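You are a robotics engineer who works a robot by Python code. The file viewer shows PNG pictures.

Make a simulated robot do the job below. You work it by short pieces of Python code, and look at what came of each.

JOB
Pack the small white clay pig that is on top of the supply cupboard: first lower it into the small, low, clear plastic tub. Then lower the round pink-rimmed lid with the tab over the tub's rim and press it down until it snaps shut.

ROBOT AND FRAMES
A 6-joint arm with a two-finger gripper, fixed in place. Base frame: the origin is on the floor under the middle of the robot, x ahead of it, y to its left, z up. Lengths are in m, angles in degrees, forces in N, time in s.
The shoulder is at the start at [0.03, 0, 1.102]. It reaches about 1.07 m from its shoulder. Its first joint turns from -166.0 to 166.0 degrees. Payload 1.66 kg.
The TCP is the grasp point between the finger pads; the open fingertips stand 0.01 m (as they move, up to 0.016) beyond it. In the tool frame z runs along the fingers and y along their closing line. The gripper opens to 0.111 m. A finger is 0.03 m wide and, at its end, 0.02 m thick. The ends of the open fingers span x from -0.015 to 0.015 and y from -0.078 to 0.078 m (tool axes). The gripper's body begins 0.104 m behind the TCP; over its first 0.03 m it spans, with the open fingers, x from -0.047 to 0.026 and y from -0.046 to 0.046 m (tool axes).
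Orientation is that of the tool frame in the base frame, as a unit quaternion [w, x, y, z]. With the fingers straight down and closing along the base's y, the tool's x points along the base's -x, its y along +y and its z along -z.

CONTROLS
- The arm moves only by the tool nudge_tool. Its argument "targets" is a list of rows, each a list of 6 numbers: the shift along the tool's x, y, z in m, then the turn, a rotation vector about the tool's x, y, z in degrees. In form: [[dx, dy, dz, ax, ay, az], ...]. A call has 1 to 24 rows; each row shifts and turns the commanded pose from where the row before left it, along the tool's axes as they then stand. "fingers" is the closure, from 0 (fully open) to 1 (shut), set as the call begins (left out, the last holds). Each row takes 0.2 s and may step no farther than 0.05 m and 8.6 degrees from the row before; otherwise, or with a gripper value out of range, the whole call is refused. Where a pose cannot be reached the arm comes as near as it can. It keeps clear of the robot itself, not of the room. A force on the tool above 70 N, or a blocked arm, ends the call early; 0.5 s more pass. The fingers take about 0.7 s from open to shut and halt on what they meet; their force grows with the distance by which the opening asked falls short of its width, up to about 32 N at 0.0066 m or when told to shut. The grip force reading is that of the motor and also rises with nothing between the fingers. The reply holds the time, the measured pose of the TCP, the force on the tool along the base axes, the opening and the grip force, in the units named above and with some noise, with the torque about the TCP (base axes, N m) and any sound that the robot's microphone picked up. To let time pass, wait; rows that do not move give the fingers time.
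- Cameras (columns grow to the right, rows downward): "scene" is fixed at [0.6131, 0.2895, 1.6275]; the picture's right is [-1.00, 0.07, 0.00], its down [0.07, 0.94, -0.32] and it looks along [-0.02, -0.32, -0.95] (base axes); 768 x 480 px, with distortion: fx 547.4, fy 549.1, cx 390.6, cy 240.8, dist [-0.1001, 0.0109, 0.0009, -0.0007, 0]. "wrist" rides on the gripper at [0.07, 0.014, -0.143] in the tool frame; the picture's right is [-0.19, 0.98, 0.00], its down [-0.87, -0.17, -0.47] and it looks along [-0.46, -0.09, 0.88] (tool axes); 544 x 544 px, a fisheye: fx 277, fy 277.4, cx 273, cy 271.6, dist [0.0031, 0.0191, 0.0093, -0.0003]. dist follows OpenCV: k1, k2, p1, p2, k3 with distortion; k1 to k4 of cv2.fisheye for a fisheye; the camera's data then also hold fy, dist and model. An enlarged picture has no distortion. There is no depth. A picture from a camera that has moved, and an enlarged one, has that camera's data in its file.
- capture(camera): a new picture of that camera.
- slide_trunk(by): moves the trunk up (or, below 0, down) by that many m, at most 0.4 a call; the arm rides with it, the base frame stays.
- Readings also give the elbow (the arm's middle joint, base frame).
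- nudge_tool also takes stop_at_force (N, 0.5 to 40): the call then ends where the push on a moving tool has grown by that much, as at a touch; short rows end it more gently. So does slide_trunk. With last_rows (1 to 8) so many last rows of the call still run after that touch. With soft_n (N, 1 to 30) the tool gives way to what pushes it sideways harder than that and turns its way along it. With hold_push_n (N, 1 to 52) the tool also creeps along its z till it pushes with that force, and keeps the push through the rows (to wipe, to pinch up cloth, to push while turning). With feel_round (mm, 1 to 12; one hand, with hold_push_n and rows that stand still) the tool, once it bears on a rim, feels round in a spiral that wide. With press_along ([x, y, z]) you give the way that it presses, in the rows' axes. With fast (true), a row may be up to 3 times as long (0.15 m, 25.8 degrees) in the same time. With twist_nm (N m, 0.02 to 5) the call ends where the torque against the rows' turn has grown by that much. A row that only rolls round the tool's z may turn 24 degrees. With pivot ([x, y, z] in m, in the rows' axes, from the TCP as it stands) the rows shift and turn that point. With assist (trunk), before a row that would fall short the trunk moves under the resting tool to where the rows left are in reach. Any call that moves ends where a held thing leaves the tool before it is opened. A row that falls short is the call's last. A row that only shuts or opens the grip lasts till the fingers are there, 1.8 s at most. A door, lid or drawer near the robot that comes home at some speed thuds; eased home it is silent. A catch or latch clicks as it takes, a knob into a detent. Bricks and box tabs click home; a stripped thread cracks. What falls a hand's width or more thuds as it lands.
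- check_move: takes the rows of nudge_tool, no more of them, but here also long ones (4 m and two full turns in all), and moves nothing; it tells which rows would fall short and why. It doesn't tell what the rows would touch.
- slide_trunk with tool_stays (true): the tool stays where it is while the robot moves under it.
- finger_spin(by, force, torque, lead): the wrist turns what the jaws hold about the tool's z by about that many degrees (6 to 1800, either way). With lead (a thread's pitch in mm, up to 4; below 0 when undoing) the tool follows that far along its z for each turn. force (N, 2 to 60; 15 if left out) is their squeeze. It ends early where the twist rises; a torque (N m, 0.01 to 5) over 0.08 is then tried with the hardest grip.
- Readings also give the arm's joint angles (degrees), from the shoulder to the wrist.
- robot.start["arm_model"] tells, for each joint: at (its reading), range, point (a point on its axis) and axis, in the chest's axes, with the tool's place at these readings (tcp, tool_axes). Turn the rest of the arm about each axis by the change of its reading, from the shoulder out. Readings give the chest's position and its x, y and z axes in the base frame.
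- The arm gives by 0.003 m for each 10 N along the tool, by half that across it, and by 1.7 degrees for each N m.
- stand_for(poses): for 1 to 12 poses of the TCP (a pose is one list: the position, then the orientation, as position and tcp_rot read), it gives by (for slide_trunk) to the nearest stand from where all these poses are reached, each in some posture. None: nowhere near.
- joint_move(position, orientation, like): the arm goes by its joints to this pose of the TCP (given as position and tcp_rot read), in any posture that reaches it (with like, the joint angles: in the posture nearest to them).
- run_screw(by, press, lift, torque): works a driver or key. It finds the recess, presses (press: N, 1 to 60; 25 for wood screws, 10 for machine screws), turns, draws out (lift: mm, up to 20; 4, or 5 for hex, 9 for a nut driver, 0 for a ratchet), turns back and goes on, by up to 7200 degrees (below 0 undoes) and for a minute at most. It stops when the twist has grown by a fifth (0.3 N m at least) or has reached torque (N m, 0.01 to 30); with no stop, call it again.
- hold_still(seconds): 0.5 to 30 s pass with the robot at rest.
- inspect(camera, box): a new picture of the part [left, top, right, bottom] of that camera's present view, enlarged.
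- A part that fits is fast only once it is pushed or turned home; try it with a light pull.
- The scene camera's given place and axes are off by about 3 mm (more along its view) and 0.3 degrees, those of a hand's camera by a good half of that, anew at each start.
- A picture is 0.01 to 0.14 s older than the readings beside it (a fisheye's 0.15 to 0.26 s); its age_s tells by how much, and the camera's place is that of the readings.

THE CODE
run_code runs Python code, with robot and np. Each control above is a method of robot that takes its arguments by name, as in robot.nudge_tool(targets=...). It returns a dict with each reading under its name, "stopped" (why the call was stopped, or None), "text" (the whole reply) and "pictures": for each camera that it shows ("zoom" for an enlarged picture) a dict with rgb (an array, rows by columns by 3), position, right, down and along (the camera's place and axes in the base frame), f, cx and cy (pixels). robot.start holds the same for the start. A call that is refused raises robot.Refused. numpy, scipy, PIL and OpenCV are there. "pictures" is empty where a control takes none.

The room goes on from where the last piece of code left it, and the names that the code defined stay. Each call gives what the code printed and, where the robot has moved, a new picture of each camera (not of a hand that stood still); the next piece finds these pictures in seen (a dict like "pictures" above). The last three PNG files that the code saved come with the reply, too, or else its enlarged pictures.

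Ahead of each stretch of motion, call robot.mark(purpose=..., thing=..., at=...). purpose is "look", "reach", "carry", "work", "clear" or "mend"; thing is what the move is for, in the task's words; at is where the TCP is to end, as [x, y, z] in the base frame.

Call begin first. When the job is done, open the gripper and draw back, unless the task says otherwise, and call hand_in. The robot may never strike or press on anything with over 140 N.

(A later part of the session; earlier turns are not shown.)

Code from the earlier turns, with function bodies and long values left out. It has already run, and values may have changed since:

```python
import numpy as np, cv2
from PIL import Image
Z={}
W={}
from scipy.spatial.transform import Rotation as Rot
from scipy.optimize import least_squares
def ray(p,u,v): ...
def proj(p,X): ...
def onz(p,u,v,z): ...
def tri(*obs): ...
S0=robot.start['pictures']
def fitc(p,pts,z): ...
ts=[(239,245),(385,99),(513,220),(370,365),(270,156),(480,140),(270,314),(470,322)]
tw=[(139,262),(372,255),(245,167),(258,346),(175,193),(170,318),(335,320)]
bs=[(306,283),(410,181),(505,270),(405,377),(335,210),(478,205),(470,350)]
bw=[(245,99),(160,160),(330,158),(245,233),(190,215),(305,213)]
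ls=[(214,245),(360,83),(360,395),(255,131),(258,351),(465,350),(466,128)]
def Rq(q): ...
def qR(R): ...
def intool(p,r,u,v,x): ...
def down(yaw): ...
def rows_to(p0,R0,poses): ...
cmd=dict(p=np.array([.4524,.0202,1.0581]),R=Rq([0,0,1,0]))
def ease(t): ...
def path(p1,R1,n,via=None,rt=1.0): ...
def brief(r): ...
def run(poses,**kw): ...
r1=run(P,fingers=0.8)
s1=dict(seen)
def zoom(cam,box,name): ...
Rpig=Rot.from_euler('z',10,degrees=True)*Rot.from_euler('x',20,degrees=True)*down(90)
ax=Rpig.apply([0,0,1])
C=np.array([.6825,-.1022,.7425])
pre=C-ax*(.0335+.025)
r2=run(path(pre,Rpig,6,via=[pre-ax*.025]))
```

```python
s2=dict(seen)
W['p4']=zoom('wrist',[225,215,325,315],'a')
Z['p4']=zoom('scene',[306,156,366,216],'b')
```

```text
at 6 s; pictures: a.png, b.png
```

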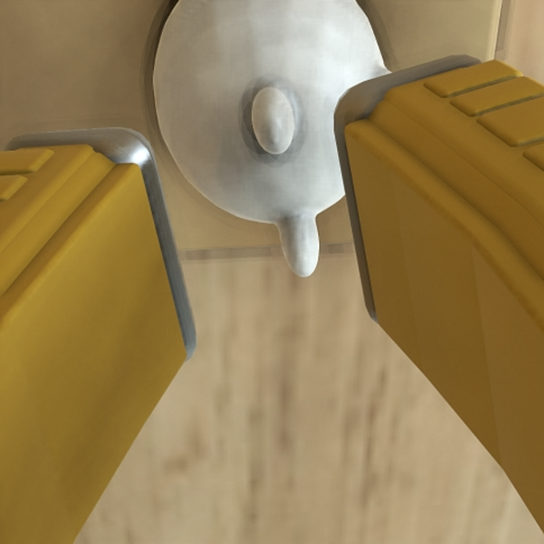

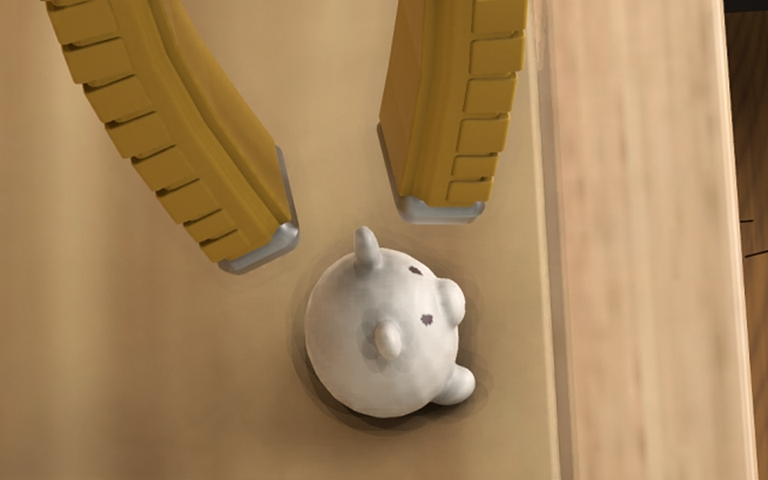

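```python
def T(r,X): return Rq(r['tcp_rot']).inv().apply(np.array(X)-np.array(r['position']))
W['p5']=zoom('wrist',[240,192,320,272],'a')
for n,a,b in [('ear1 tip',(363,230),(274,136)),('ear1 mid',(367,247),(273,121)),('ear2 tip',(387,335),(303,268)),('ear2 mid',(387,341),(299,243)),('padL',(297,234),(192,352)),('padR',(399,207),(373,317))]:
    X,e=tri((Z['p4'],*a),(W['p4'],*b));print(n,X,e,T(r2,X))
print('body',tri((Z['p4'],382,332),(W['p4'],271,98)))
```

```text
ear1 tip [ 0.6836 -0.1139  0.7669] [0.0005, 0.0005] [0.0014 0.0005 0.0312]
ear1 mid [ 0.6834 -0.1122  0.7619] [0.0004, 0.0004] [0.0015 0.0005 0.0365]
ear2 tip [ 0.6794 -0.089   0.7666] [0.0004, 0.0004] [-0.0222  0.0004  0.0402]
ear2 mid [ 0.6798 -0.0895  0.7623] [0.0005, 0.0005] [-0.0202  0.0001  0.044 ]
padL [ 0.6953 -0.1021  0.7921] [0.0005, 0.0005] [-0.0163 -0.0131  0.0109]
padR [ 0.6736 -0.1069  0.7922] [0.0006, 0.0006] [-0.0154  0.0091  0.0104]
body (array([ 0.6823, -0.1002,  0.7431]), [0.0004, 0.0004])
at 6 s; pictures: a.png
```

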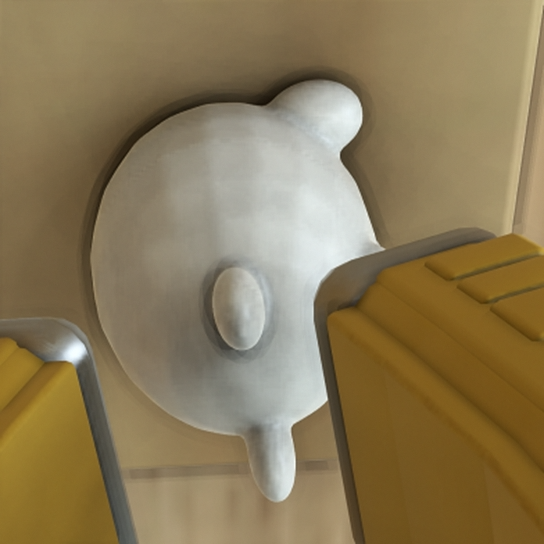

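```python
rr=robot.start;pw=S0['wrist'];Rt=Rq(rr['tcp_rot'])
CAM=dict(position=Rt.inv().apply(pw['position']-np.array(rr['position'])),right=Rt.inv().apply(pw['right']),down=Rt.inv().apply(pw['down']),along=Rt.inv().apply(pw['along']))
print(CAM)
CAM['position']=np.array([.07,.014,-.143])
def tl(p): q=dict(p);q.update(CAM);return q
def tx(p,u,v,x):
    o,d=ray(tl(p),u,v);return o+d*(x-o[0])/d[0]
def tz(p,u,v,z): return onz(tl(p),u,v,z)
print('pad back',tx(W['p4'],195,345,-.015),tx(W['p4'],372,312,-.015))
print('pad front',tx(W['p4'],153,160,.015),tx(W['p4'],334,115,.015))
print('pad edge mid',tz(W['p4'],175,255,.0105),tz(W['p4'],352,222,.0105))
print('ear1',tz(W['p4'],274,136,.031),tz(W['p4'],273,121,.0365),'ear2',tz(W['p4'],303,268,.040),'body',tz(W['p4'],271,98,.058))
```

```text
{'position': array([ 0.0716,  0.0143, -0.1429]), 'right': array([-0.1896,  0.9818,  0.0001]), 'down': array([-0.8655, -0.1671, -0.4721]), 'along': array([-0.4636, -0.0896,  0.8815])}
pad back [-0.015  -0.0105  0.0121] [-0.015   0.0112  0.0129]
pad front [ 0.015  -0.0079 -0.002 ] [0.015  0.0111 0.0015]
pad edge mid [-0.0019 -0.01    0.0105] [-0.0017  0.0108  0.0105]
ear1 [0.0024 0.0026 0.031 ] [0.0024 0.0025 0.0365] ear2 [-0.0211  0.0024  0.04  ] body [-0.0022  0.0015  0.058 ]
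at 6 s; pictures: none, as the robot has not moved
```

```python
g=cmd['p']+cmd['R'].apply([-.001,.002,.0255])
robot.mark(purpose='reach',thing='small white clay pig',at=g.tolist())
r3=run(path(g,Rpig,5),stop_at_force=4)
W['p6']=zoom('wrist',[225,205,325,305],'a')
Z['p6']=zoom('scene',[311,165,361,215],'b')
```

```text
t: 7.2
position: [0.6818, -0.1131, 0.7731]
tcp_rot: [-0.113, 0.754, -0.633, -0.133]
wrist_force: [0.3, 0.7, 0.1]
wrist_torque: [-0.01, 0.01, 0.02]
gripper_width: 0.0228
grasp_force: 1.2
joint angles: [16.5, 67.2, 0.0, 133.8, 18.3, 98.6, -115.0]
elbow: [0.3611, -0.0985, 1.2461]
joints allow a turn about the tool's z of: [280.0, -50.0]
trunk travel left (down, up): [-0.1, 0.49]
chest position: [0.0013, 0.0001, 1.1024]
chest axes: [[1.0, 0.0, -0.0001], [0.0, 1.0, 0.0], [0.0001, 0.0, 1.0]]
cmd [ 0.6823 -0.1127  0.7739] err [-0.0005 -0.0004 -0.0008] [ 0.1233 -0.0962 -0.0489]
at 7 s; pictures: scene, wrist, a.png, b.png
```

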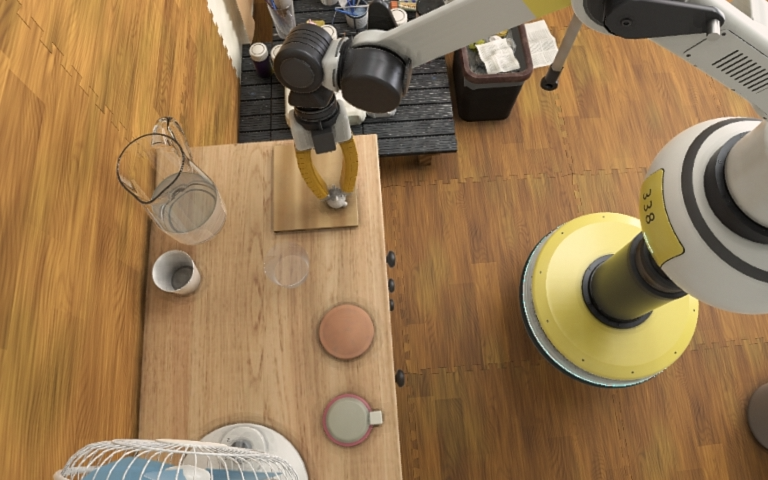

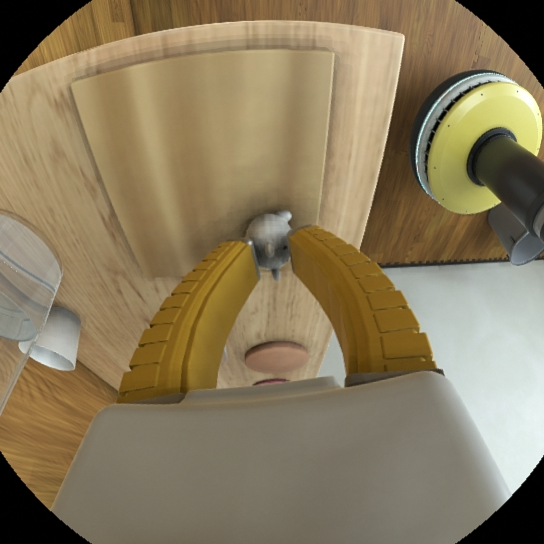

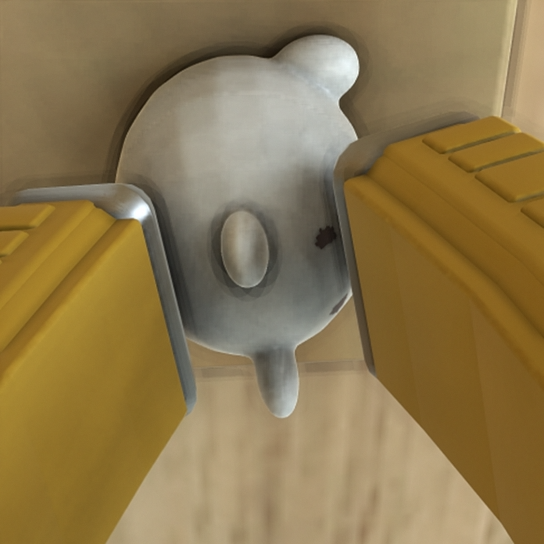

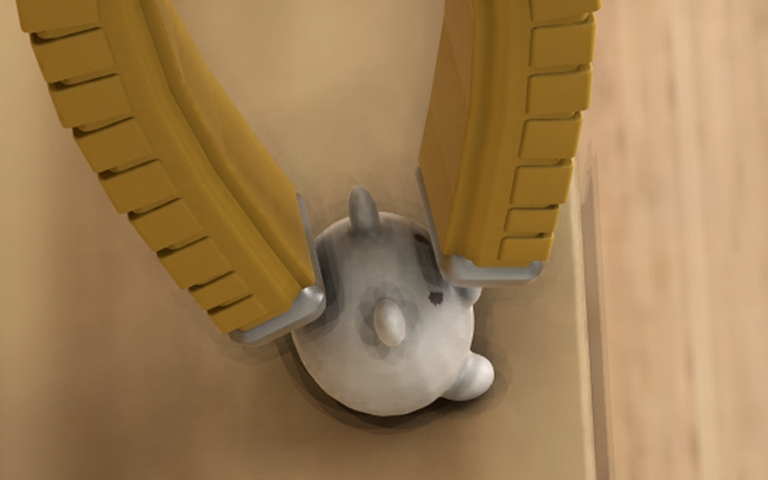

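```python
robot.mark(purpose='reach',thing='small white clay pig',at=cmd['p'].tolist())
r4=run([(cmd['p'],cmd['R'])],fingers=0.985)
W['p7']=zoom('wrist',[225,205,325,305],'a')
Z['p7']=zoom('scene',[311,165,361,215],'b')
```

```text
t: 8.0
position: [0.6822, -0.1126, 0.7746]
tcp_rot: [-0.113, 0.754, -0.633, -0.133]
wrist_force: [0.8, -1.8, 3.0]
mean force: [0.41, -0.28, 1.14]
wrist_torque: [-0.06, -0.03, 0.02]
gripper_width: 0.0
grasp_force: 27.6
joint angles: [16.6, 67.1, 0.0, 133.7, 18.3, 98.6, -115.1]
elbow: [0.3611, -0.0985, 1.2461]
joints allow a turn about the tool's z of: [280.0, -50.0]
trunk travel left (down, up): [-0.1, 0.49]
chest position: [0.0011, 0.0001, 1.1024]
chest axes: [[1.0, 0.0, 0.0001], [0.0, 1.0, 0.0], [-0.0001, 0.0, 1.0]]
cmd [ 0.6823 -0.1127  0.7739] err [-0.0001  0.0001  0.0007] [ 0.1233 -0.0962 -0.0489]
at 8 s; pictures: scene, wrist, a.png, b.png
```

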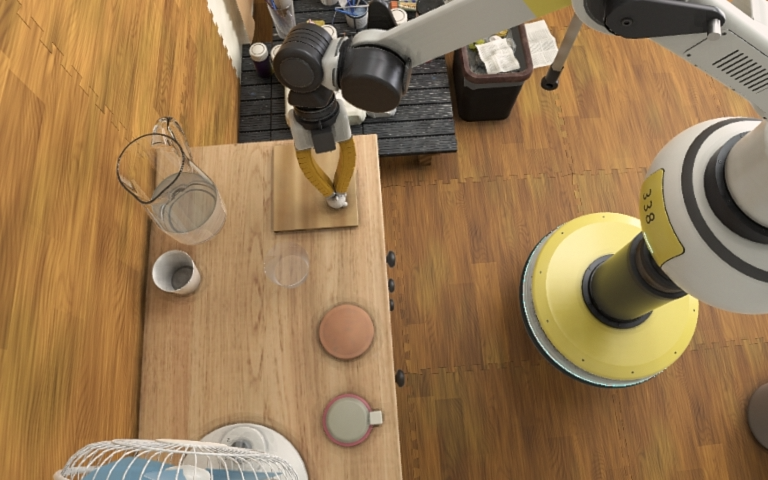

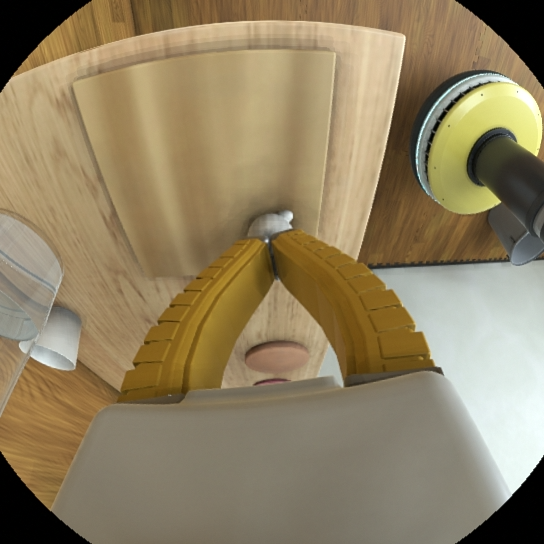

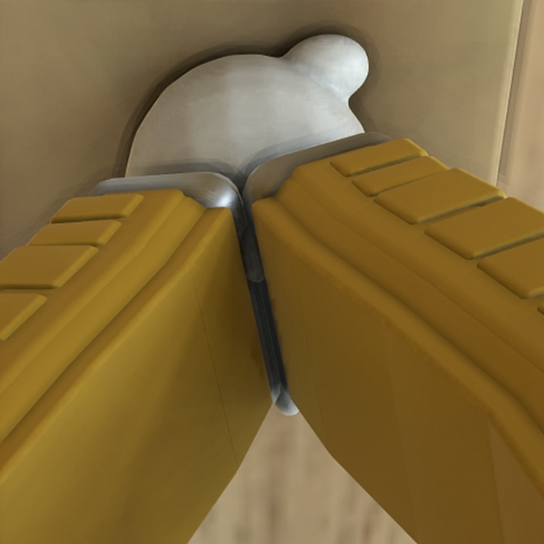

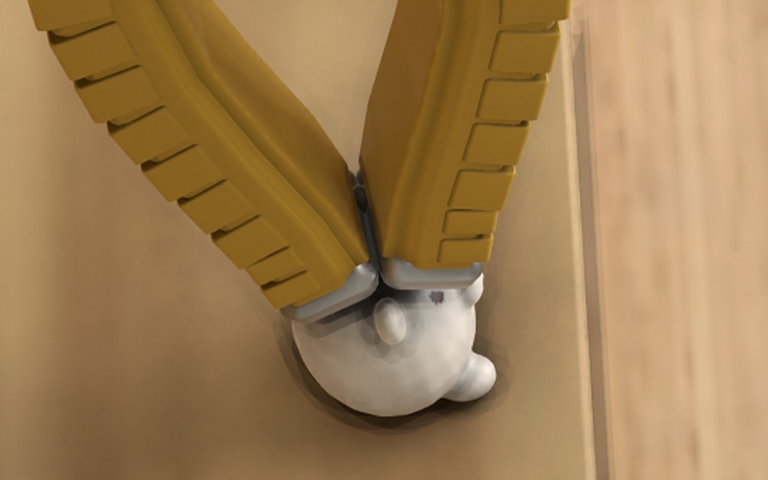

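```python
g=cmd['p']+[0,0,.012]
robot.mark(purpose='carry',thing='small white clay pig',at=g.tolist())
r5=run(path(g,Rpig,3))
W['p8']=zoom('wrist',[225,205,325,305],'a')
Z['p8']=zoom('scene',[311,165,361,215],'b')
```

```text
t: 8.9
position: [0.6808, -0.113, 0.785]
tcp_rot: [-0.114, 0.754, -0.634, -0.133]
wrist_force: [0.1, 0.8, -0.1]
wrist_torque: [0.01, 0.01, 0.0]
gripper_width: 0.0
grasp_force: 28.2
joint angles: [16.5, 65.8, 0.0, 133.2, 18.3, 98.6, -115.0]
elbow: [0.3591, -0.0959, 1.2566]
joints allow a turn about the tool's z of: [280.0, -50.0]
trunk travel left (down, up): [-0.1, 0.49]
chest position: [0.0011, 0.0001, 1.1024]
chest axes: [[1.0, 0.0, 0.0001], [0.0, 1.0, 0.0], [-0.0001, 0.0, 1.0]]
cmd [ 0.6823 -0.1127  0.7859] err [-0.0015 -0.0003 -0.0009] [ 0.1944 -0.1559 -0.1505]
at 9 s; pictures: scene, wrist, a.png, b.png
```

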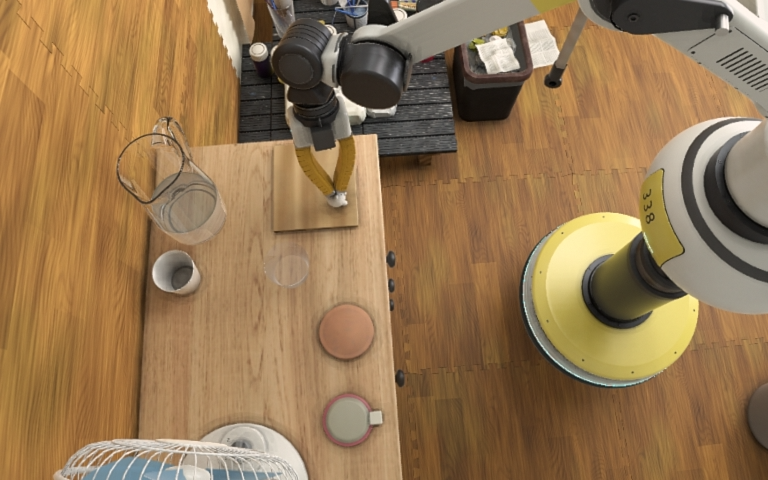

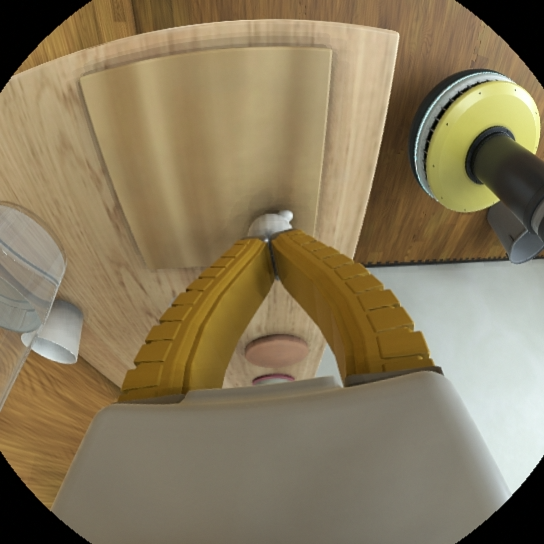

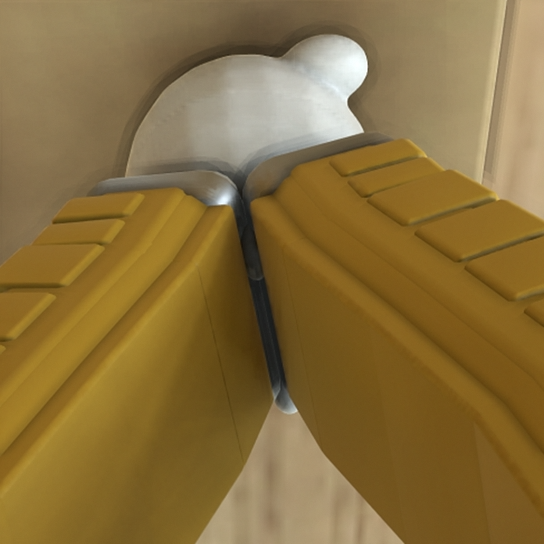

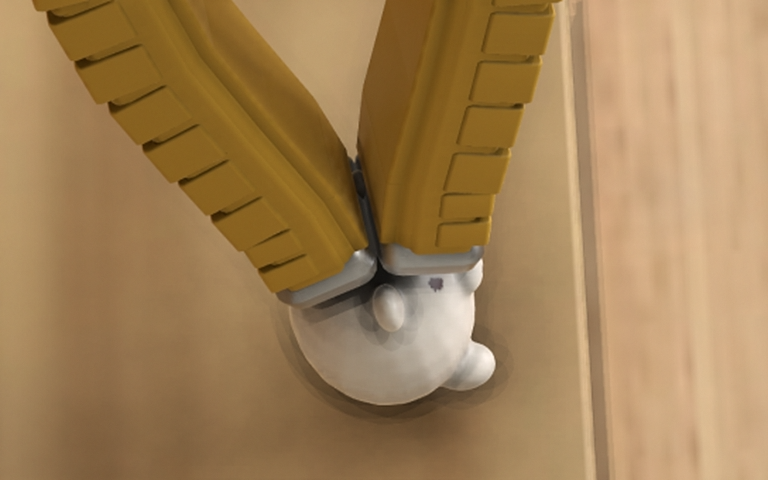

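```python
def circ(c,r,z,n=72):
    a=np.linspace(0,2*np.pi,n);return np.stack([c[0]+r*np.cos(a),c[1]+r*np.sin(a),np.full(n,z)],1)
def cres(p,pts,c,r,z):
    P=np.array([onz(p,u,v,z) for u,v in pts])[:,:2];return np.linalg.norm(P-c,axis=1)-r
b1=[(158,431),(185,415),(222,410),(270,419),(293,434)]
t1=[(135,537),(185,520),(240,516),(290,525),(325,541)]
def res(q):
    c=q[:2];return np.concatenate([cres(Z['tub'],ts,c,q[2],q[3]),cres(W['tub'],tw,c,q[2],q[3]),cres(Z['tub'],bs,c,q[4],q[5]),cres(W['tub'],bw,c,q[4],q[5]),cres(W['tips'],b1,c,q[4],q[5]),cres(W['tips'],t1,c,q[2],q[3])])
f=least_squares(res,[.767,.02,.0375,.766,.029,.719]);print(f.x,(f.fun*1000).round(1))
tub=f.x[:2]
off=Rpig.apply([-.001,0,.033]);print(off)
ydir=Rot.from_euler('z',10,degrees=True).apply([0,1,0])
pl=np.array([*tub,0])+ydir*.004+[.0005,0,0]-off;pl[2]=.832
print(pl)
robot.mark(purpose='carry',thing='small white clay pig',at=pl.tolist())
r6=run(path(pl,Rpig,12,via=[cmd['p']+[0,0,.075],pl+[0,0,.025]]))
W['p9']=zoom('wrist',[205,170,345,310],'a')
Z['p9']=zoom('scene',[243,210,333,300],'b')
```

```text
[0.7663 0.0207 0.038  0.7669 0.0294 0.7203] [-0.6 -1.3 -0.3  1.4 -1.6 -1.  -1.1  0.7  1.9 -2.1 -1.4  1.6  0.5  1.7
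  0.1 -1.  -1.9 -0.5  1.7 -1.1 -0.9  1.2 -1.1  1.8 -1.2  1.3  0.6  0.6
 -1.5  0.2  0.3  0.5  1.   0.6  0.2  0.  -0.3  0.8]
[-0.0021  0.012  -0.0307]
[0.7682 0.0126 0.832 ]
t: 11.8
position: [0.7678, 0.0136, 0.8323]
tcp_rot: [-0.113, 0.754, -0.633, -0.133]
wrist_force: [-0.3, 0.4, -0.4]
wrist_torque: [0.02, -0.02, -0.01]
gripper_width: 0.0
grasp_force: 27.0
joint angles: [5.5, 69.8, 0.0, 118.4, 19.5, 95.1, -104.5]
elbow: [0.3797, -0.0325, 1.2295]
joints allow a turn about the tool's z of: [270.0, -60.0]
trunk travel left (down, up): [-0.1, 0.49]
chest position: [0.0012, 0.0001, 1.1024]
chest axes: [[1.0, 0.0, 0.0], [0.0, 1.0, 0.0], [0.0, 0.0, 1.0]]
cmd [0.7682 0.0126 0.832 ] err [-0.0004  0.001   0.0003] [ 0.1233 -0.0962 -0.0489]
at 12 s; pictures: scene, wrist, a.png, b.png
```

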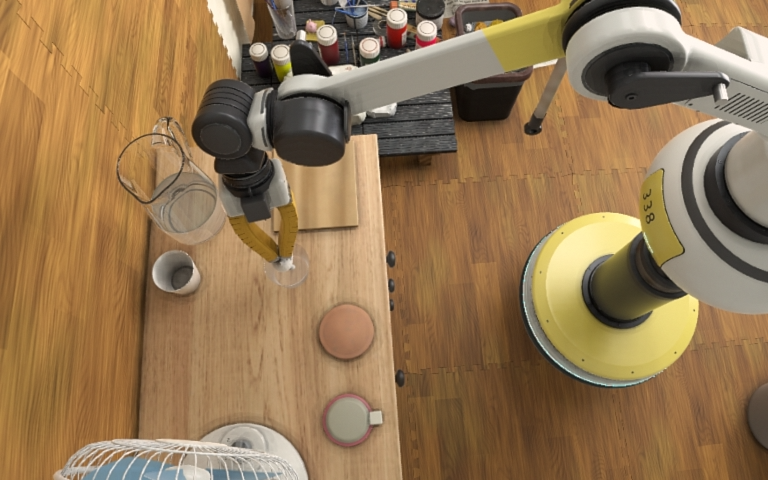

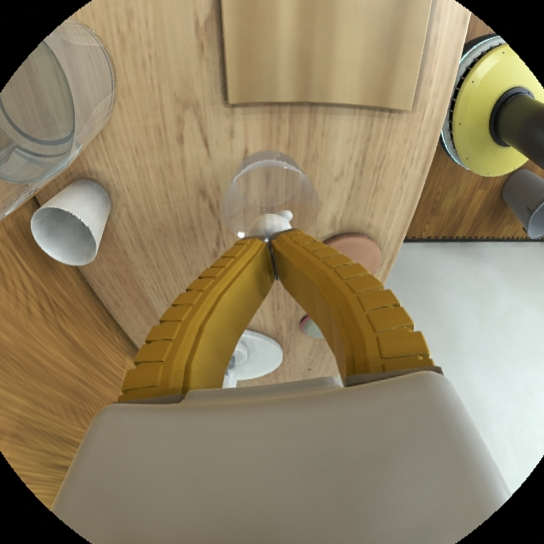

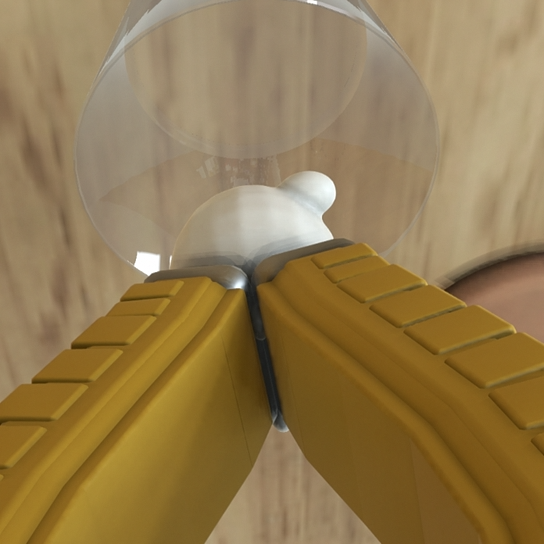

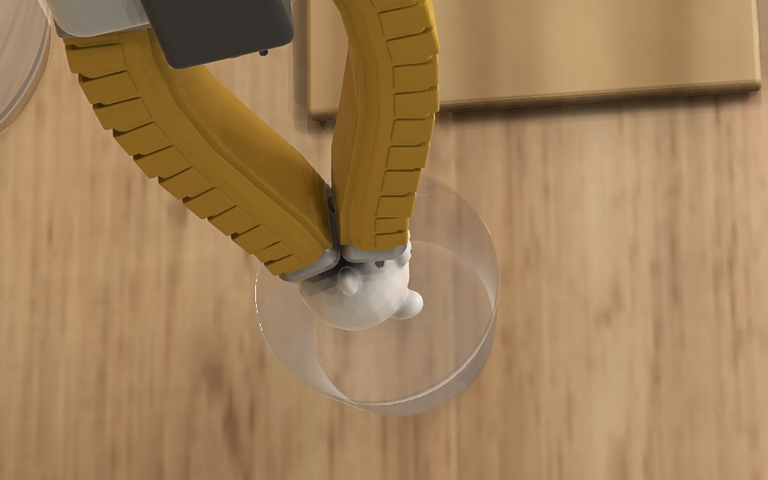

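```python
s6=dict(seen)
W['t3']=zoom('wrist',[212,138,330,256],'a')
t3=[(75,152),(90,98),(120,52),(165,18),(330,12),(390,48),(425,95),(439,152),(425,207),(385,255),(95,225),(125,260)]
for z in (.764,.767,.77): print(z,fitc(W['p9'],t3,z),fitc(Z['tub'],ts,z))
b3=[(125,55),(140,105),(180,140),(245,157),(310,140),(350,100),(367,40)]
for z in (.718,.721,.724): print(z,fitc(W['p9'],b3,z),fitc(Z['tub'],bs,z))
X,e=tri((Z['p9'],408,304),(W['p9'],311,194));print('foot',X,e)
X,e=tri((Z['p9'],348,281),(W['p9'],278,420));print('ear2',X,e,T(r6,X))
```

```text
0.764 (array([0.7651, 0.0237, 0.0385]), np.float64(0.0007340632752424539)) (array([0.7663, 0.021 , 0.0376]), np.float64(0.0009185513195214198))
0.767 (array([0.7652, 0.0216, 0.0378]), np.float64(0.0007217948080761385)) (array([0.7658, 0.0219, 0.0375]), np.float64(0.0009153600581846416))
0.77 (array([0.7654, 0.0194, 0.0372]), np.float64(0.0007095263411357744)) (array([0.7652, 0.0228, 0.0374]), np.float64(0.0009121687973139003))
0.718 (array([0.7651, 0.0222, 0.0295]), np.float64(0.00035053429899780525)) (array([0.7664, 0.0217, 0.0292]), np.float64(0.0005906796320845481))
0.721 (array([0.7652, 0.0205, 0.0291]), np.float64(0.0003458708714405706)) (array([0.7659, 0.0225, 0.0291]), np.float64(0.0005887312659263351))
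0.724 (array([0.7653, 0.0189, 0.0287]), np.float64(0.0003412074438956733)) (array([0.7654, 0.0234, 0.029 ]), np.float64(0.0005867828997708664))
foot [0.7552 0.0286 0.7667] [0.0015, 0.0015]
ear2 [0.7648 0.0376 0.8221] [0.0001, 0.0001] [-0.0192 -0.0012  0.0179]
at 12 s; pictures: a.png
```

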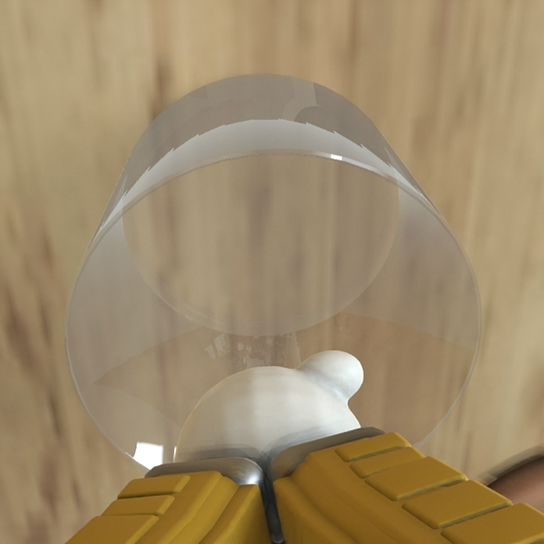

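```python
tub=np.array([.7655,.0217])
g=np.array([pl[0]-.001,pl[1]+.0007,.779])
robot.mark(purpose='carry',thing='small white clay pig',at=[g[0],g[1],.768])
r7=run(path(g,Rpig,6))
if not r7['stopped'] and np.linalg.norm(r7['wrist_force'])<2.5:
    r7=run([(g-[0,0,.002*i],Rpig) for i in range(1,8)],stop_at_force=2)
W['p10']=zoom('wrist',[195,170,345,320],'a')
Z['p10']=zoom('scene',[243,215,333,305],'b')
```

```text
t: 13.3
position: [0.7677, 0.0132, 0.7795]
tcp_rot: [-0.112, 0.755, -0.633, -0.133]
wrist_force: [0.7, -1.1, -0.4]
wrist_torque: [0.01, -0.01, -0.01]
gripper_width: 0.0
grasp_force: 27.8
joint angles: [5.4, 75.3, 0.0, 122.0, 19.5, 95.1, -104.5]
elbow: [0.3925, -0.0328, 1.1986]
joints allow a turn about the tool's z of: [270.0, -60.0]
trunk travel left (down, up): [-0.1, 0.49]
chest position: [0.0013, 0.0001, 1.1024]
chest axes: [[1.0, 0.0, -0.0001], [0.0, 1.0, 0.0], [0.0001, 0.0, 1.0]]
cmd [0.7672 0.0133 0.779 ] err [ 0.0005 -0.0001  0.0005] [ 0.0241 -0.0389  0.0389]
t: 15.1
position: [0.7678, 0.0144, 0.7709]
tcp_rot: [-0.112, 0.755, -0.633, -0.133]
wrist_force: [0.2, -0.6, 0.5]
wrist_torque: [0.0, -0.04, 0.02]
gripper_width: 0.0
grasp_force: 27.9
joint angles: [5.3, 76.3, 0.0, 122.5, 19.5, 95.1, -104.4]
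elbow: [0.3926, -0.0352, 1.1907]
joints allow a turn about the tool's z of: [270.0, -60.0]
trunk travel left (down, up): [-0.1, 0.49]
chest position: [0.0012, 0.0001, 1.1024]
chest axes: [[1.0, 0.0, 0.0], [0.0, 1.0, 0.0], [0.0, 0.0, 1.0]]
stopped in row 6: the force on the tool changed by as much as was asked; the commanded pose now lies on the row's line, as far along as the tool got
cmd [0.7678 0.0144 0.7709] err [0. 0. 0.] [0. 0. 0.]
at 15 s; pictures: scene, wrist, a.png, b.png
```

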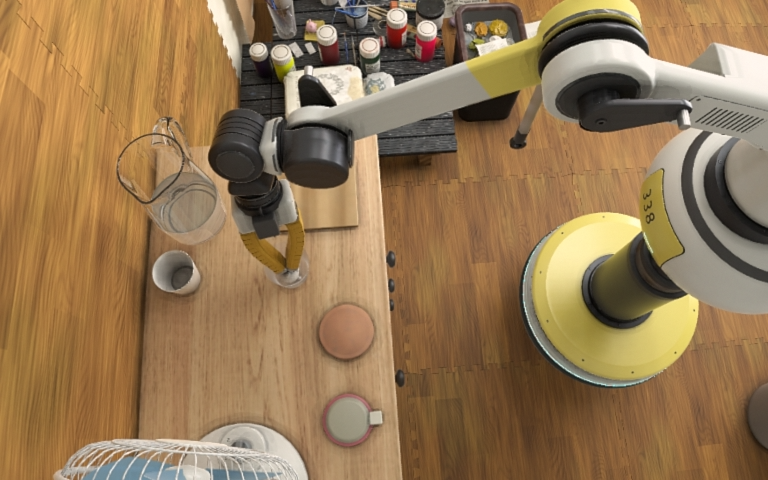

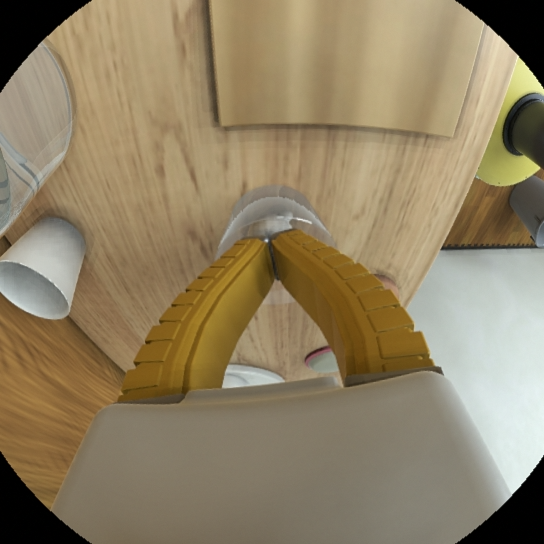

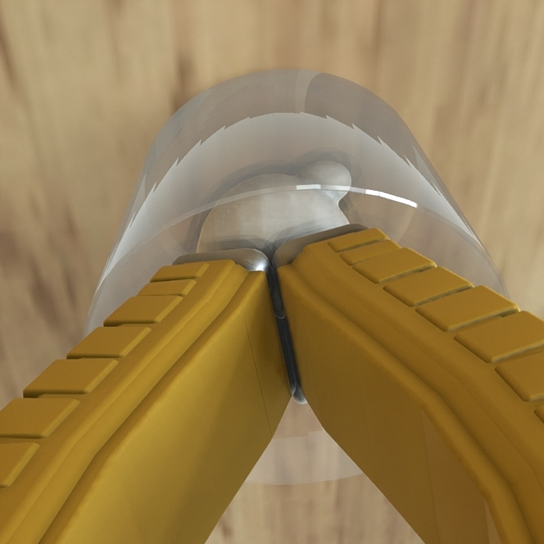

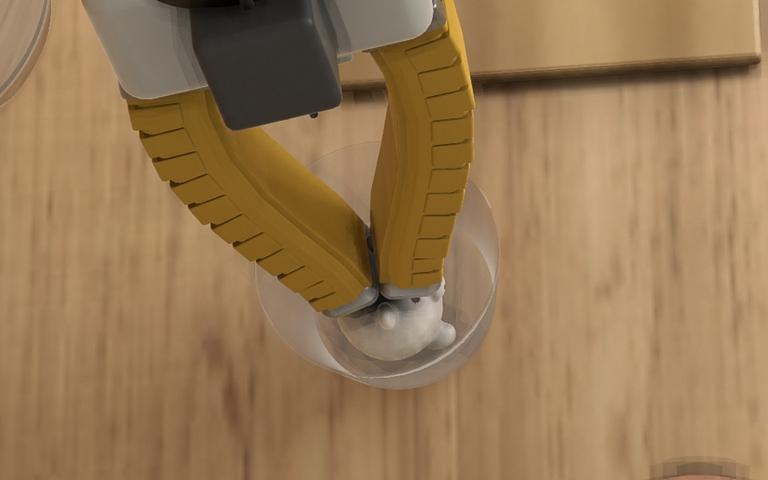

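```python
cmd['p']=np.array([g[0],g[1],.7705]);cmd['R']=Rpig
up=cmd['p']+[0,0,.04]
robot.mark(purpose='clear',thing='small white clay pig',at=up.tolist())
r8=run([(cmd['p'],Rpig)],fingers=0.93)
if r8['gripper_width']>0.0055:
    r8=run(path(up,Rpig,5))
W['p11']=zoom('wrist',[205,160,345,300],'a')
Z['p11']=zoom('scene',[248,225,328,305],'b')
Z['lid2']=zoom('scene',[312,380,392,460],'c')
```

```text
t: 15.9
position: [0.7678, 0.0144, 0.7709]
tcp_rot: [-0.112, 0.755, -0.633, -0.133]
wrist_force: [-0.3, -0.2, 1.1]
mean force: [0.16, -0.01, 0.47]
wrist_torque: [-0.04, -0.01, -0.02]
gripper_width: 0.0087
grasp_force: 3.5
joint angles: [5.3, 76.3, 0.0, 122.5, 19.5, 95.1, -104.4]
elbow: [0.3926, -0.0352, 1.1907]
joints allow a turn about the tool's z of: [270.0, -60.0]
trunk travel left (down, up): [-0.1, 0.49]
chest position: [0.0012, 0.0001, 1.1024]
chest axes: [[1.0, 0.0, 0.0], [0.0, 1.0, 0.0], [0.0, 0.0, 1.0]]
cmd [0.7672 0.0133 0.7705] err [0.0006 0.0011 0.0004] [ 0.0241 -0.0389  0.0389]
t: 17.2
position: [0.7657, 0.0136, 0.8114]
tcp_rot: [-0.112, 0.755, -0.633, -0.133]
wrist_force: [-0.1, 0.0, 1.0]
wrist_torque: [0.01, 0.02, 0.05]
gripper_width: 0.0087
grasp_force: 2.8
joint angles: [5.4, 71.7, 0.0, 120.3, 19.4, 95.1, -104.5]
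elbow: [0.3859, -0.0356, 1.2198]
joints allow a turn about the tool's z of: [270.0, -60.0]
trunk travel left (down, up): [-0.1, 0.49]
chest position: [0.0011, 0.0001, 1.1024]
chest axes: [[1.0, 0.0, 0.0001], [0.0, 1.0, 0.0], [-0.0001, 0.0, 1.0]]
cmd [0.7672 0.0133 0.8105] err [-0.0015  0.0003  0.0009] [ 0.0241 -0.0389  0.0389]
at 17 s; pictures: scene, wrist, a.png, b.png, c.png
```

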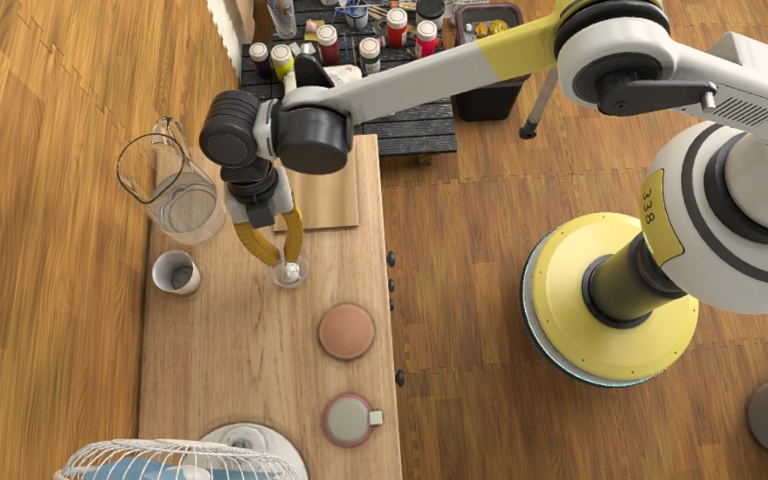

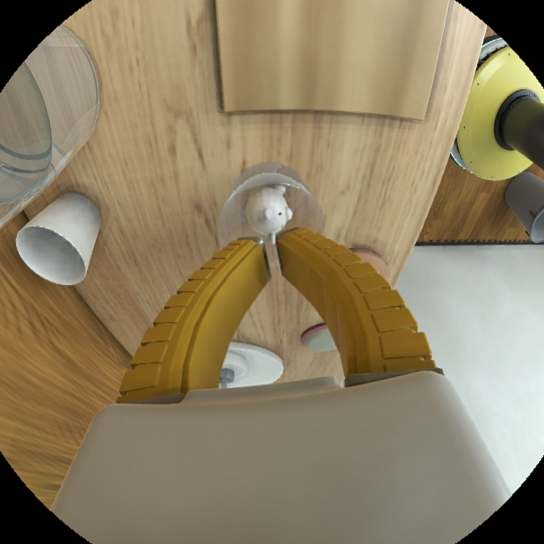

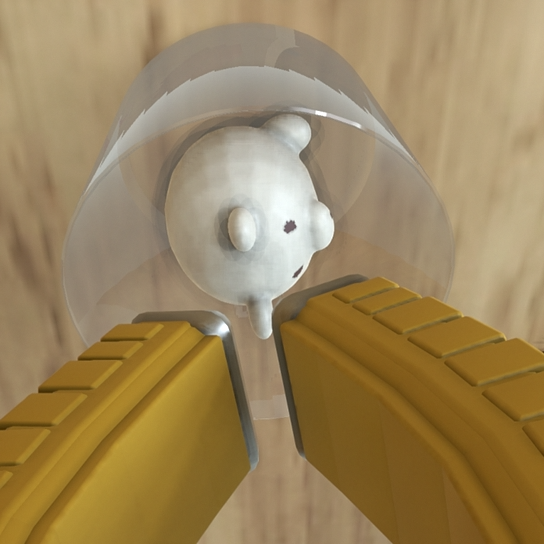

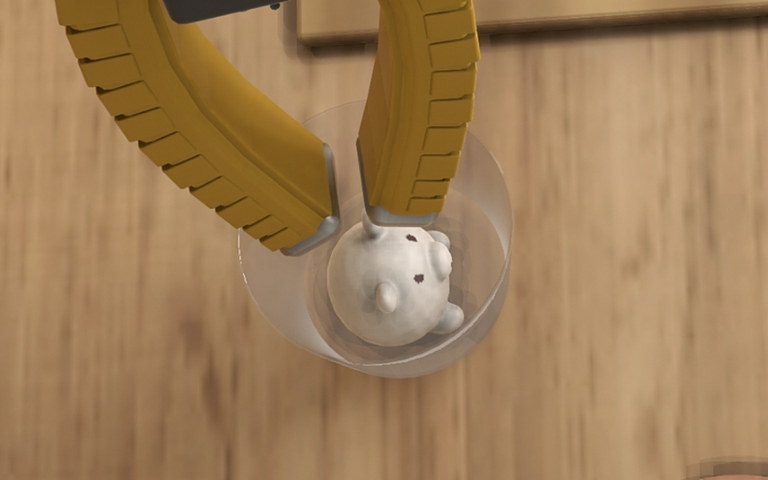

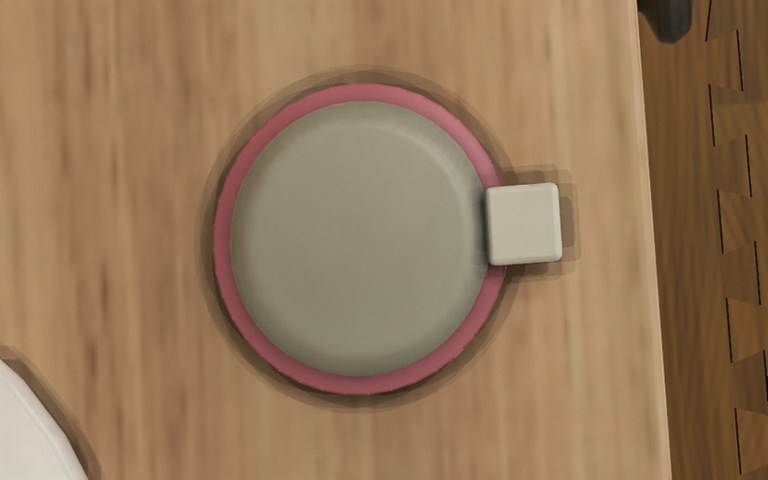

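```python
s8=dict(seen)
W['l1']=zoom('wrist',[295,310,350,365],'a')
W['fanb']=zoom('wrist',[200,320,300,400],'b')
X,e=tri((Z['p11'],386,293),(W['p11'],263,331));print('ear2 tip',X,e)
t4=[(63,265),(70,220),(100,163),(160,122),(250,107),(340,117),(410,160),(445,215),(456,255),(83,340),(268,419)]
for z in (.764,.767,.77): print(z,fitc(W['p11'],t4,z))
```

```text
ear2 tip [0.7636 0.0391 0.7637] [0.0005, 0.0005]
0.764 (array([0.7641, 0.0261, 0.0395]), np.float64(0.0010113476213050032))
0.767 (array([0.7642, 0.0236, 0.0387]), np.float64(0.0009920470949867158))
0.77 (array([0.7644, 0.0212, 0.038 ]), np.float64(0.0009727465686209316))
at 17 s; pictures: a.png, b.png
```

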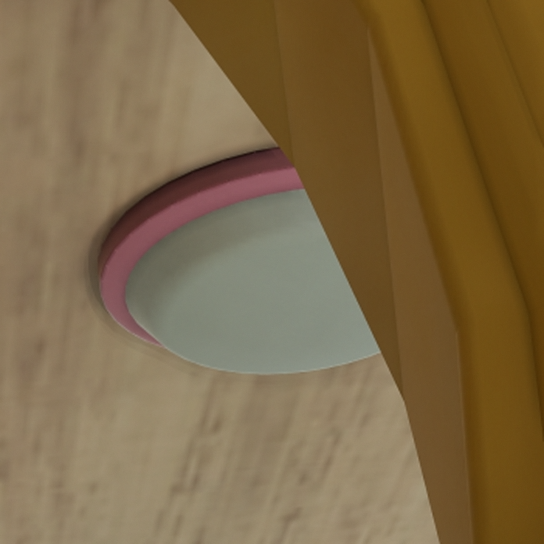

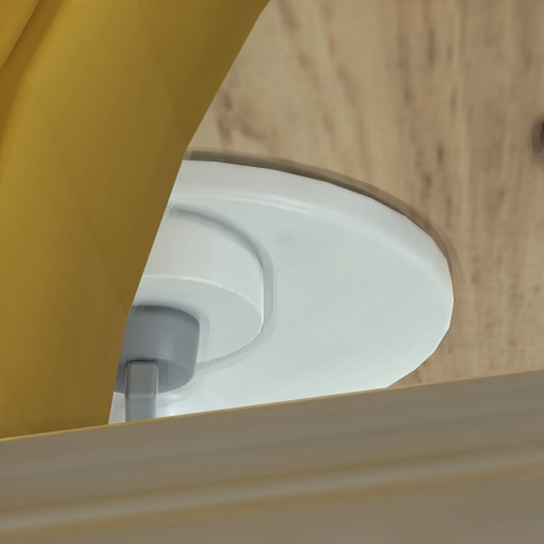

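```python
pb=[(272,148),(220,159),(170,178),(130,205),(105,240)]   # lower edge of pink
pt=[(290,167),(230,178),(180,198),(135,230),(108,265),(103,290),(115,322),(150,343)] # upper outer edge of pink
gb=[(298,189),(240,199),(190,221),(150,250),(128,280),(126,300)] # foot of grey
gt=[(165,350),(210,368),(270,374),(330,367),(378,354)] # far skyline of grey
gs=[(231,245),(360,100),(360,376),(268,141),(270,337),(452,338),(452,140)]
for z in (.718,.721,.724,.727,.73,.733):
    print(z,'scene pink',fitc(Z['lid2'],ls,z)[0],'grey',fitc(Z['lid2'],gs,z)[0])
c=np.array([.6797,.2737])
for nm,pts in dict(pb=pb,pt=pt,gb=gb,gt=gt).items():
    for z in (.716,.718,.72,.722,.724,.726,.728,.73,.732):
        print(nm,z,(np.linalg.norm(np.array([onz(W['l1'],u,v,z) for u,v in pts])[:,:2]-c,axis=1)*1000).round(1))
```

```text
0.718 scene pink [0.6801 0.2736 0.0403] grey [0.6802 0.2735 0.0356]
0.721 scene pink [0.6799 0.2737 0.0401] grey [0.68   0.2736 0.0355]
0.724 scene pink [0.6796 0.2737 0.04  ] grey [0.6798 0.2736 0.0354]
0.727 scene pink [0.6794 0.2738 0.0399] grey [0.6795 0.2737 0.0352]
0.73 scene pink [0.6792 0.2738 0.0397] grey [0.6793 0.2738 0.0351]
0.733 scene pink [0.679  0.2739 0.0396] grey [0.6791 0.2738 0.035 ]
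pb 0.716 [32.4 33.2 34.5 35.7 37.4]
pb 0.718 [35.8 36.5 37.3 37.6 38. ]
pb 0.72 [39.3 39.8 40.2 39.8 39. ]
pb 0.722 [42.7 43.2 43.2 42.1 40.3]
pb 0.724 [46.2 46.6 46.2 44.7 41.9]
pb 0.726 [49.6 49.9 49.4 47.3 43.7]
pb 0.728 [53.1 53.3 52.6 50.1 45.8]
pb 0.73 [56.6 56.7 55.8 53.  48. ]
pb 0.732 [60.  60.2 59.  55.9 50.5]
pt 0.716 [24.1 25.3 27.4 31.5 37.8 42.7 49.8 54.4]
pt 0.718 [27.6 28.7 30.  32.6 37.3 41.2 47.2 51.1]
pt 0.72 [31.1 32.  32.7 34.  37.3 40.1 44.9 47.8]
pt 0.722 [34.7 35.4 35.6 35.8 37.6 39.4 42.8 44.7]
pt 0.724 [38.2 38.9 38.6 37.9 38.3 39.  41.  41.8]
pt 0.726 [41.7 42.3 41.7 40.2 39.4 39.1 39.5 39.2]
pt 0.728 [45.2 45.8 44.9 42.6 40.8 39.5 38.4 36.8]
pt 0.73 [48.8 49.3 48.1 45.3 42.5 40.3 37.8 34.7]
pt 0.732 [52.3 52.8 51.4 48.1 44.4 41.5 37.5 33.1]
gb 0.716 [15.2 16.7 20.9 28.2 36.4 41.5]
gb 0.718 [18.8 19.9 22.6 28.3 35.1 39.5]
gb 0.72 [22.3 23.3 24.8 28.8 34.2 37.7]
gb 0.722 [25.9 26.8 27.4 29.8 33.7 36.3]
gb 0.724 [29.5 30.3 30.1 31.3 33.7 35.3]
gb 0.726 [33.1 33.8 33.1 33.1 34.1 34.8]
gb 0.728 [36.7 37.3 36.2 35.2 35.  34.7]
gb 0.73 [40.3 40.9 39.3 37.6 36.2 35. ]
gb 0.732 [43.9 44.4 42.6 40.2 37.9 35.8]
gt 0.716 [56.6 64.1 68.9 69.8 68.7]
gt 0.718 [53.  60.  64.5 65.4 64.4]
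gt 0.72 [49.4 55.9 60.1 60.9 60. ]
gt 0.722 [46.  51.9 55.7 56.5 55.7]
gt 0.724 [42.8 47.9 51.4 52.  51.4]
gt 0.726 [39.7 44.  47.  47.6 47.1]
gt 0.728 [36.9 40.2 42.7 43.2 42.9]
gt 0.73 [34.4 36.5 38.3 38.7 38.6]
gt 0.732 [32.2 32.9 34.  34.3 34.5]
at 17 s; pictures: none, as the robot has not moved
```

```python
def raydist_ring(p,u,v,q):
    c=q[:3];n=np.array([q[3],-1,q[4]]);n/=np.linalg.norm(n)
    a=np.cross(n,[0,0,1]);a/=np.linalg.norm(a);b=np.cross(n,a);t=np.linspace(0,2*np.pi,1500)[:,None]
    Pp=c+q[5]*(np.cos(t)*a+np.sin(t)*b);o,d=ray(p,u,v)
    return np.linalg.norm(np.cross(Pp-o,d),axis=1).min()
rw=[(215,70),(260,80),(300,110),(338,154),(368,207),(380,255),(372,286),(350,297),(190,87)]
rs=[(39,445),(60,457),(130,469),(200,476),(500,473),(555,468),(571,458)]
f=least_squares(lambda q:[raydist_ring(W['fan'],u,v,q) for u,v in rw]+[raydist_ring(Z['fan'],u,v,q) for u,v in rs],[.85,.34,.99,-.05,0,.14],diff_step=1e-3,x_scale=[.01,.01,.01,.1,.1,.01]);print(f.x,(f.fun*1000).round(1));FAN=f.x
# cage outline as seen from above
for u,v in [(578,462),(563,440),(550,412),(530,392),(490,378),(430,367)]:
    print(u,v,[onz(Z['fan'],u,v,z)[:2] for z in (.94,.98)])
# wrist housing at the start
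for u,v in [(585,50),(597,52)]:
    o,d=ray(S0['scene'],u,v);print('cap',o+d*(1.308-o[2])/d[2],o+d*(.452-o[0])/d[0])
Z['arm']=zoom('scene',[180,60,380,260],'a')
Image.fromarray(S0['scene']['rgb'][0:250,460:768]).resize((924,750),Image.LANCZOS).save('b.png')
```

```text
[ 0.848   0.3335  0.9823 -0.1309  0.0038  0.1308] [1.5 1.2 2.4 2.4 1.3 0.3 0.9 0.3 0.3 0.6 0.4 0.3 0.4 0.2 2.9 4.4]
578 462 [array([0.7153, 0.3569]), array([0.7093, 0.353 ])]
563 440 [array([0.7236, 0.3448]), array([0.7172, 0.3416])]
550 412 [array([0.7309, 0.3294]), array([0.724 , 0.3271])]
530 392 [array([0.7424, 0.3179]), array([0.7348, 0.3162])]
490 378 [array([0.7656, 0.3086]), array([0.7567, 0.3075])]
430 367 [array([0.8007, 0.3002]), array([0.7898, 0.2996])]
cap [0.4551 0.0449 1.308 ] [0.452  0.04   1.3016]
cap [0.4466 0.047  1.308 ] [0.452  0.0549 1.3184]
at 17 s; pictures: a.png, b.png
```

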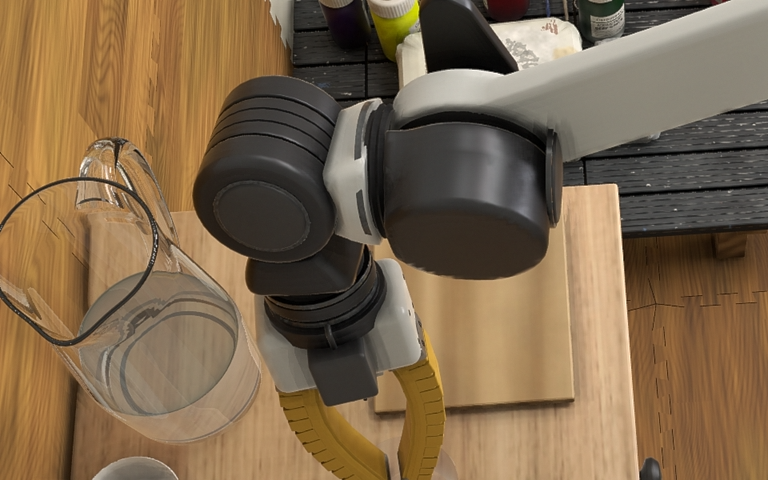

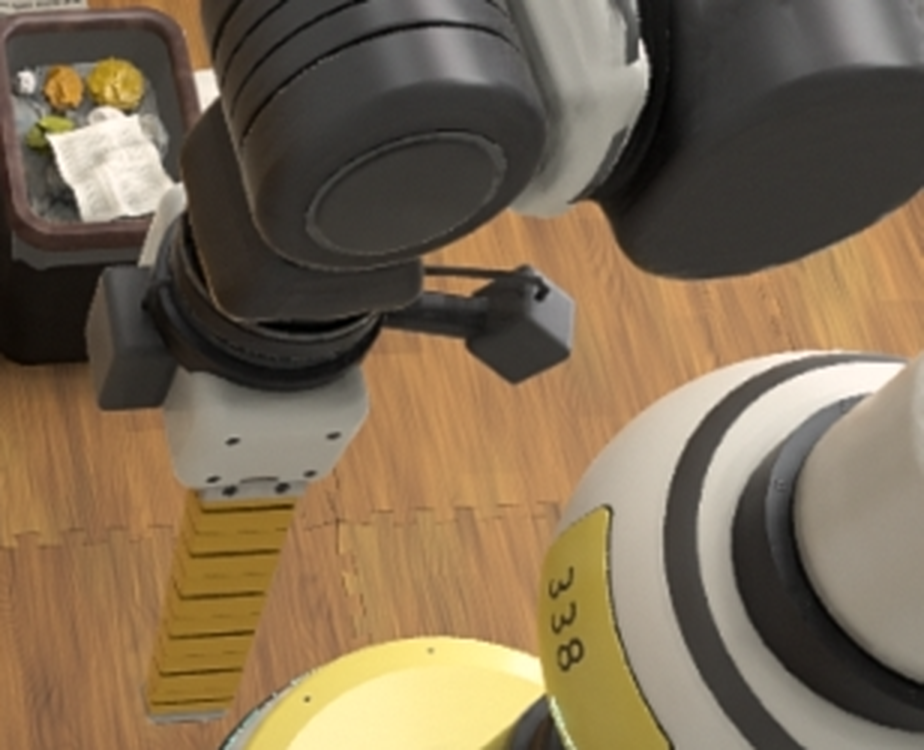

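```python
Rlid=Rot.from_euler('z',20,degrees=True)*Rot.from_euler('y',-6,degrees=True)*down(0)
print(Rlid.as_matrix())
LC=np.array([.6797,.2737,.7235])
gl=LC-Rlid.apply([.003,0,.0115])
pre=gl+[0,0,.035]
P=path(pre,Rlid,17,via=[[.73,.08,.84],[.665,.24,.815]],rt=.9)
rows=np.array(rows_to(cmd['p'],cmd['R'],P));print(gl,np.linalg.norm(rows[:,:3],axis=1).max(),np.linalg.norm(rows[:,3:],axis=1).max())
print(robot.check_move(targets=rows.tolist())['text'])
robot.mark(purpose='reach',thing='round pink-rimmed lid with the tab',at=pre.tolist())
r9=run(P,fingers=0.13)
W['l2']=zoom('wrist',[150,130,400,330],'a')
```

```text
[[-0.9345 -0.342   0.0982]
 [-0.3401  0.9397  0.0358]
 [-0.1045  0.     -0.9945]]
[0.6814 0.2743 0.7353] 0.02984741423444838 7.928050031070698
every row is in reach
t: 20.9
position: [0.68, 0.2741, 0.7706]
tcp_rot: [0.053, -0.175, 0.983, 0.007]
wrist_force: [0.5, 0.2, -1.1]
wrist_torque: [-0.02, 0.01, 0.03]
gripper_width: 0.097
grasp_force: 0.5
joint angles: [-23.1, 64.2, 0.0, 135.4, -0.6, 83.9, 3.0]
elbow: [0.3405, 0.1338, 1.2656]
joints allow a turn about the tool's z of: [170.0, -170.0]
trunk travel left (down, up): [-0.1, 0.49]
chest position: [0.0012, 0.0001, 1.1024]
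chest axes: [[1.0, 0.0, 0.0], [0.0, 1.0, 0.0], [0.0, 0.0, 1.0]]
cmd [0.6814 0.2743 0.7703] err [-0.0014 -0.0002  0.0003] [-0.2153 -0.2103  0.1744]
at 21 s; pictures: scene, wrist, a.png
```

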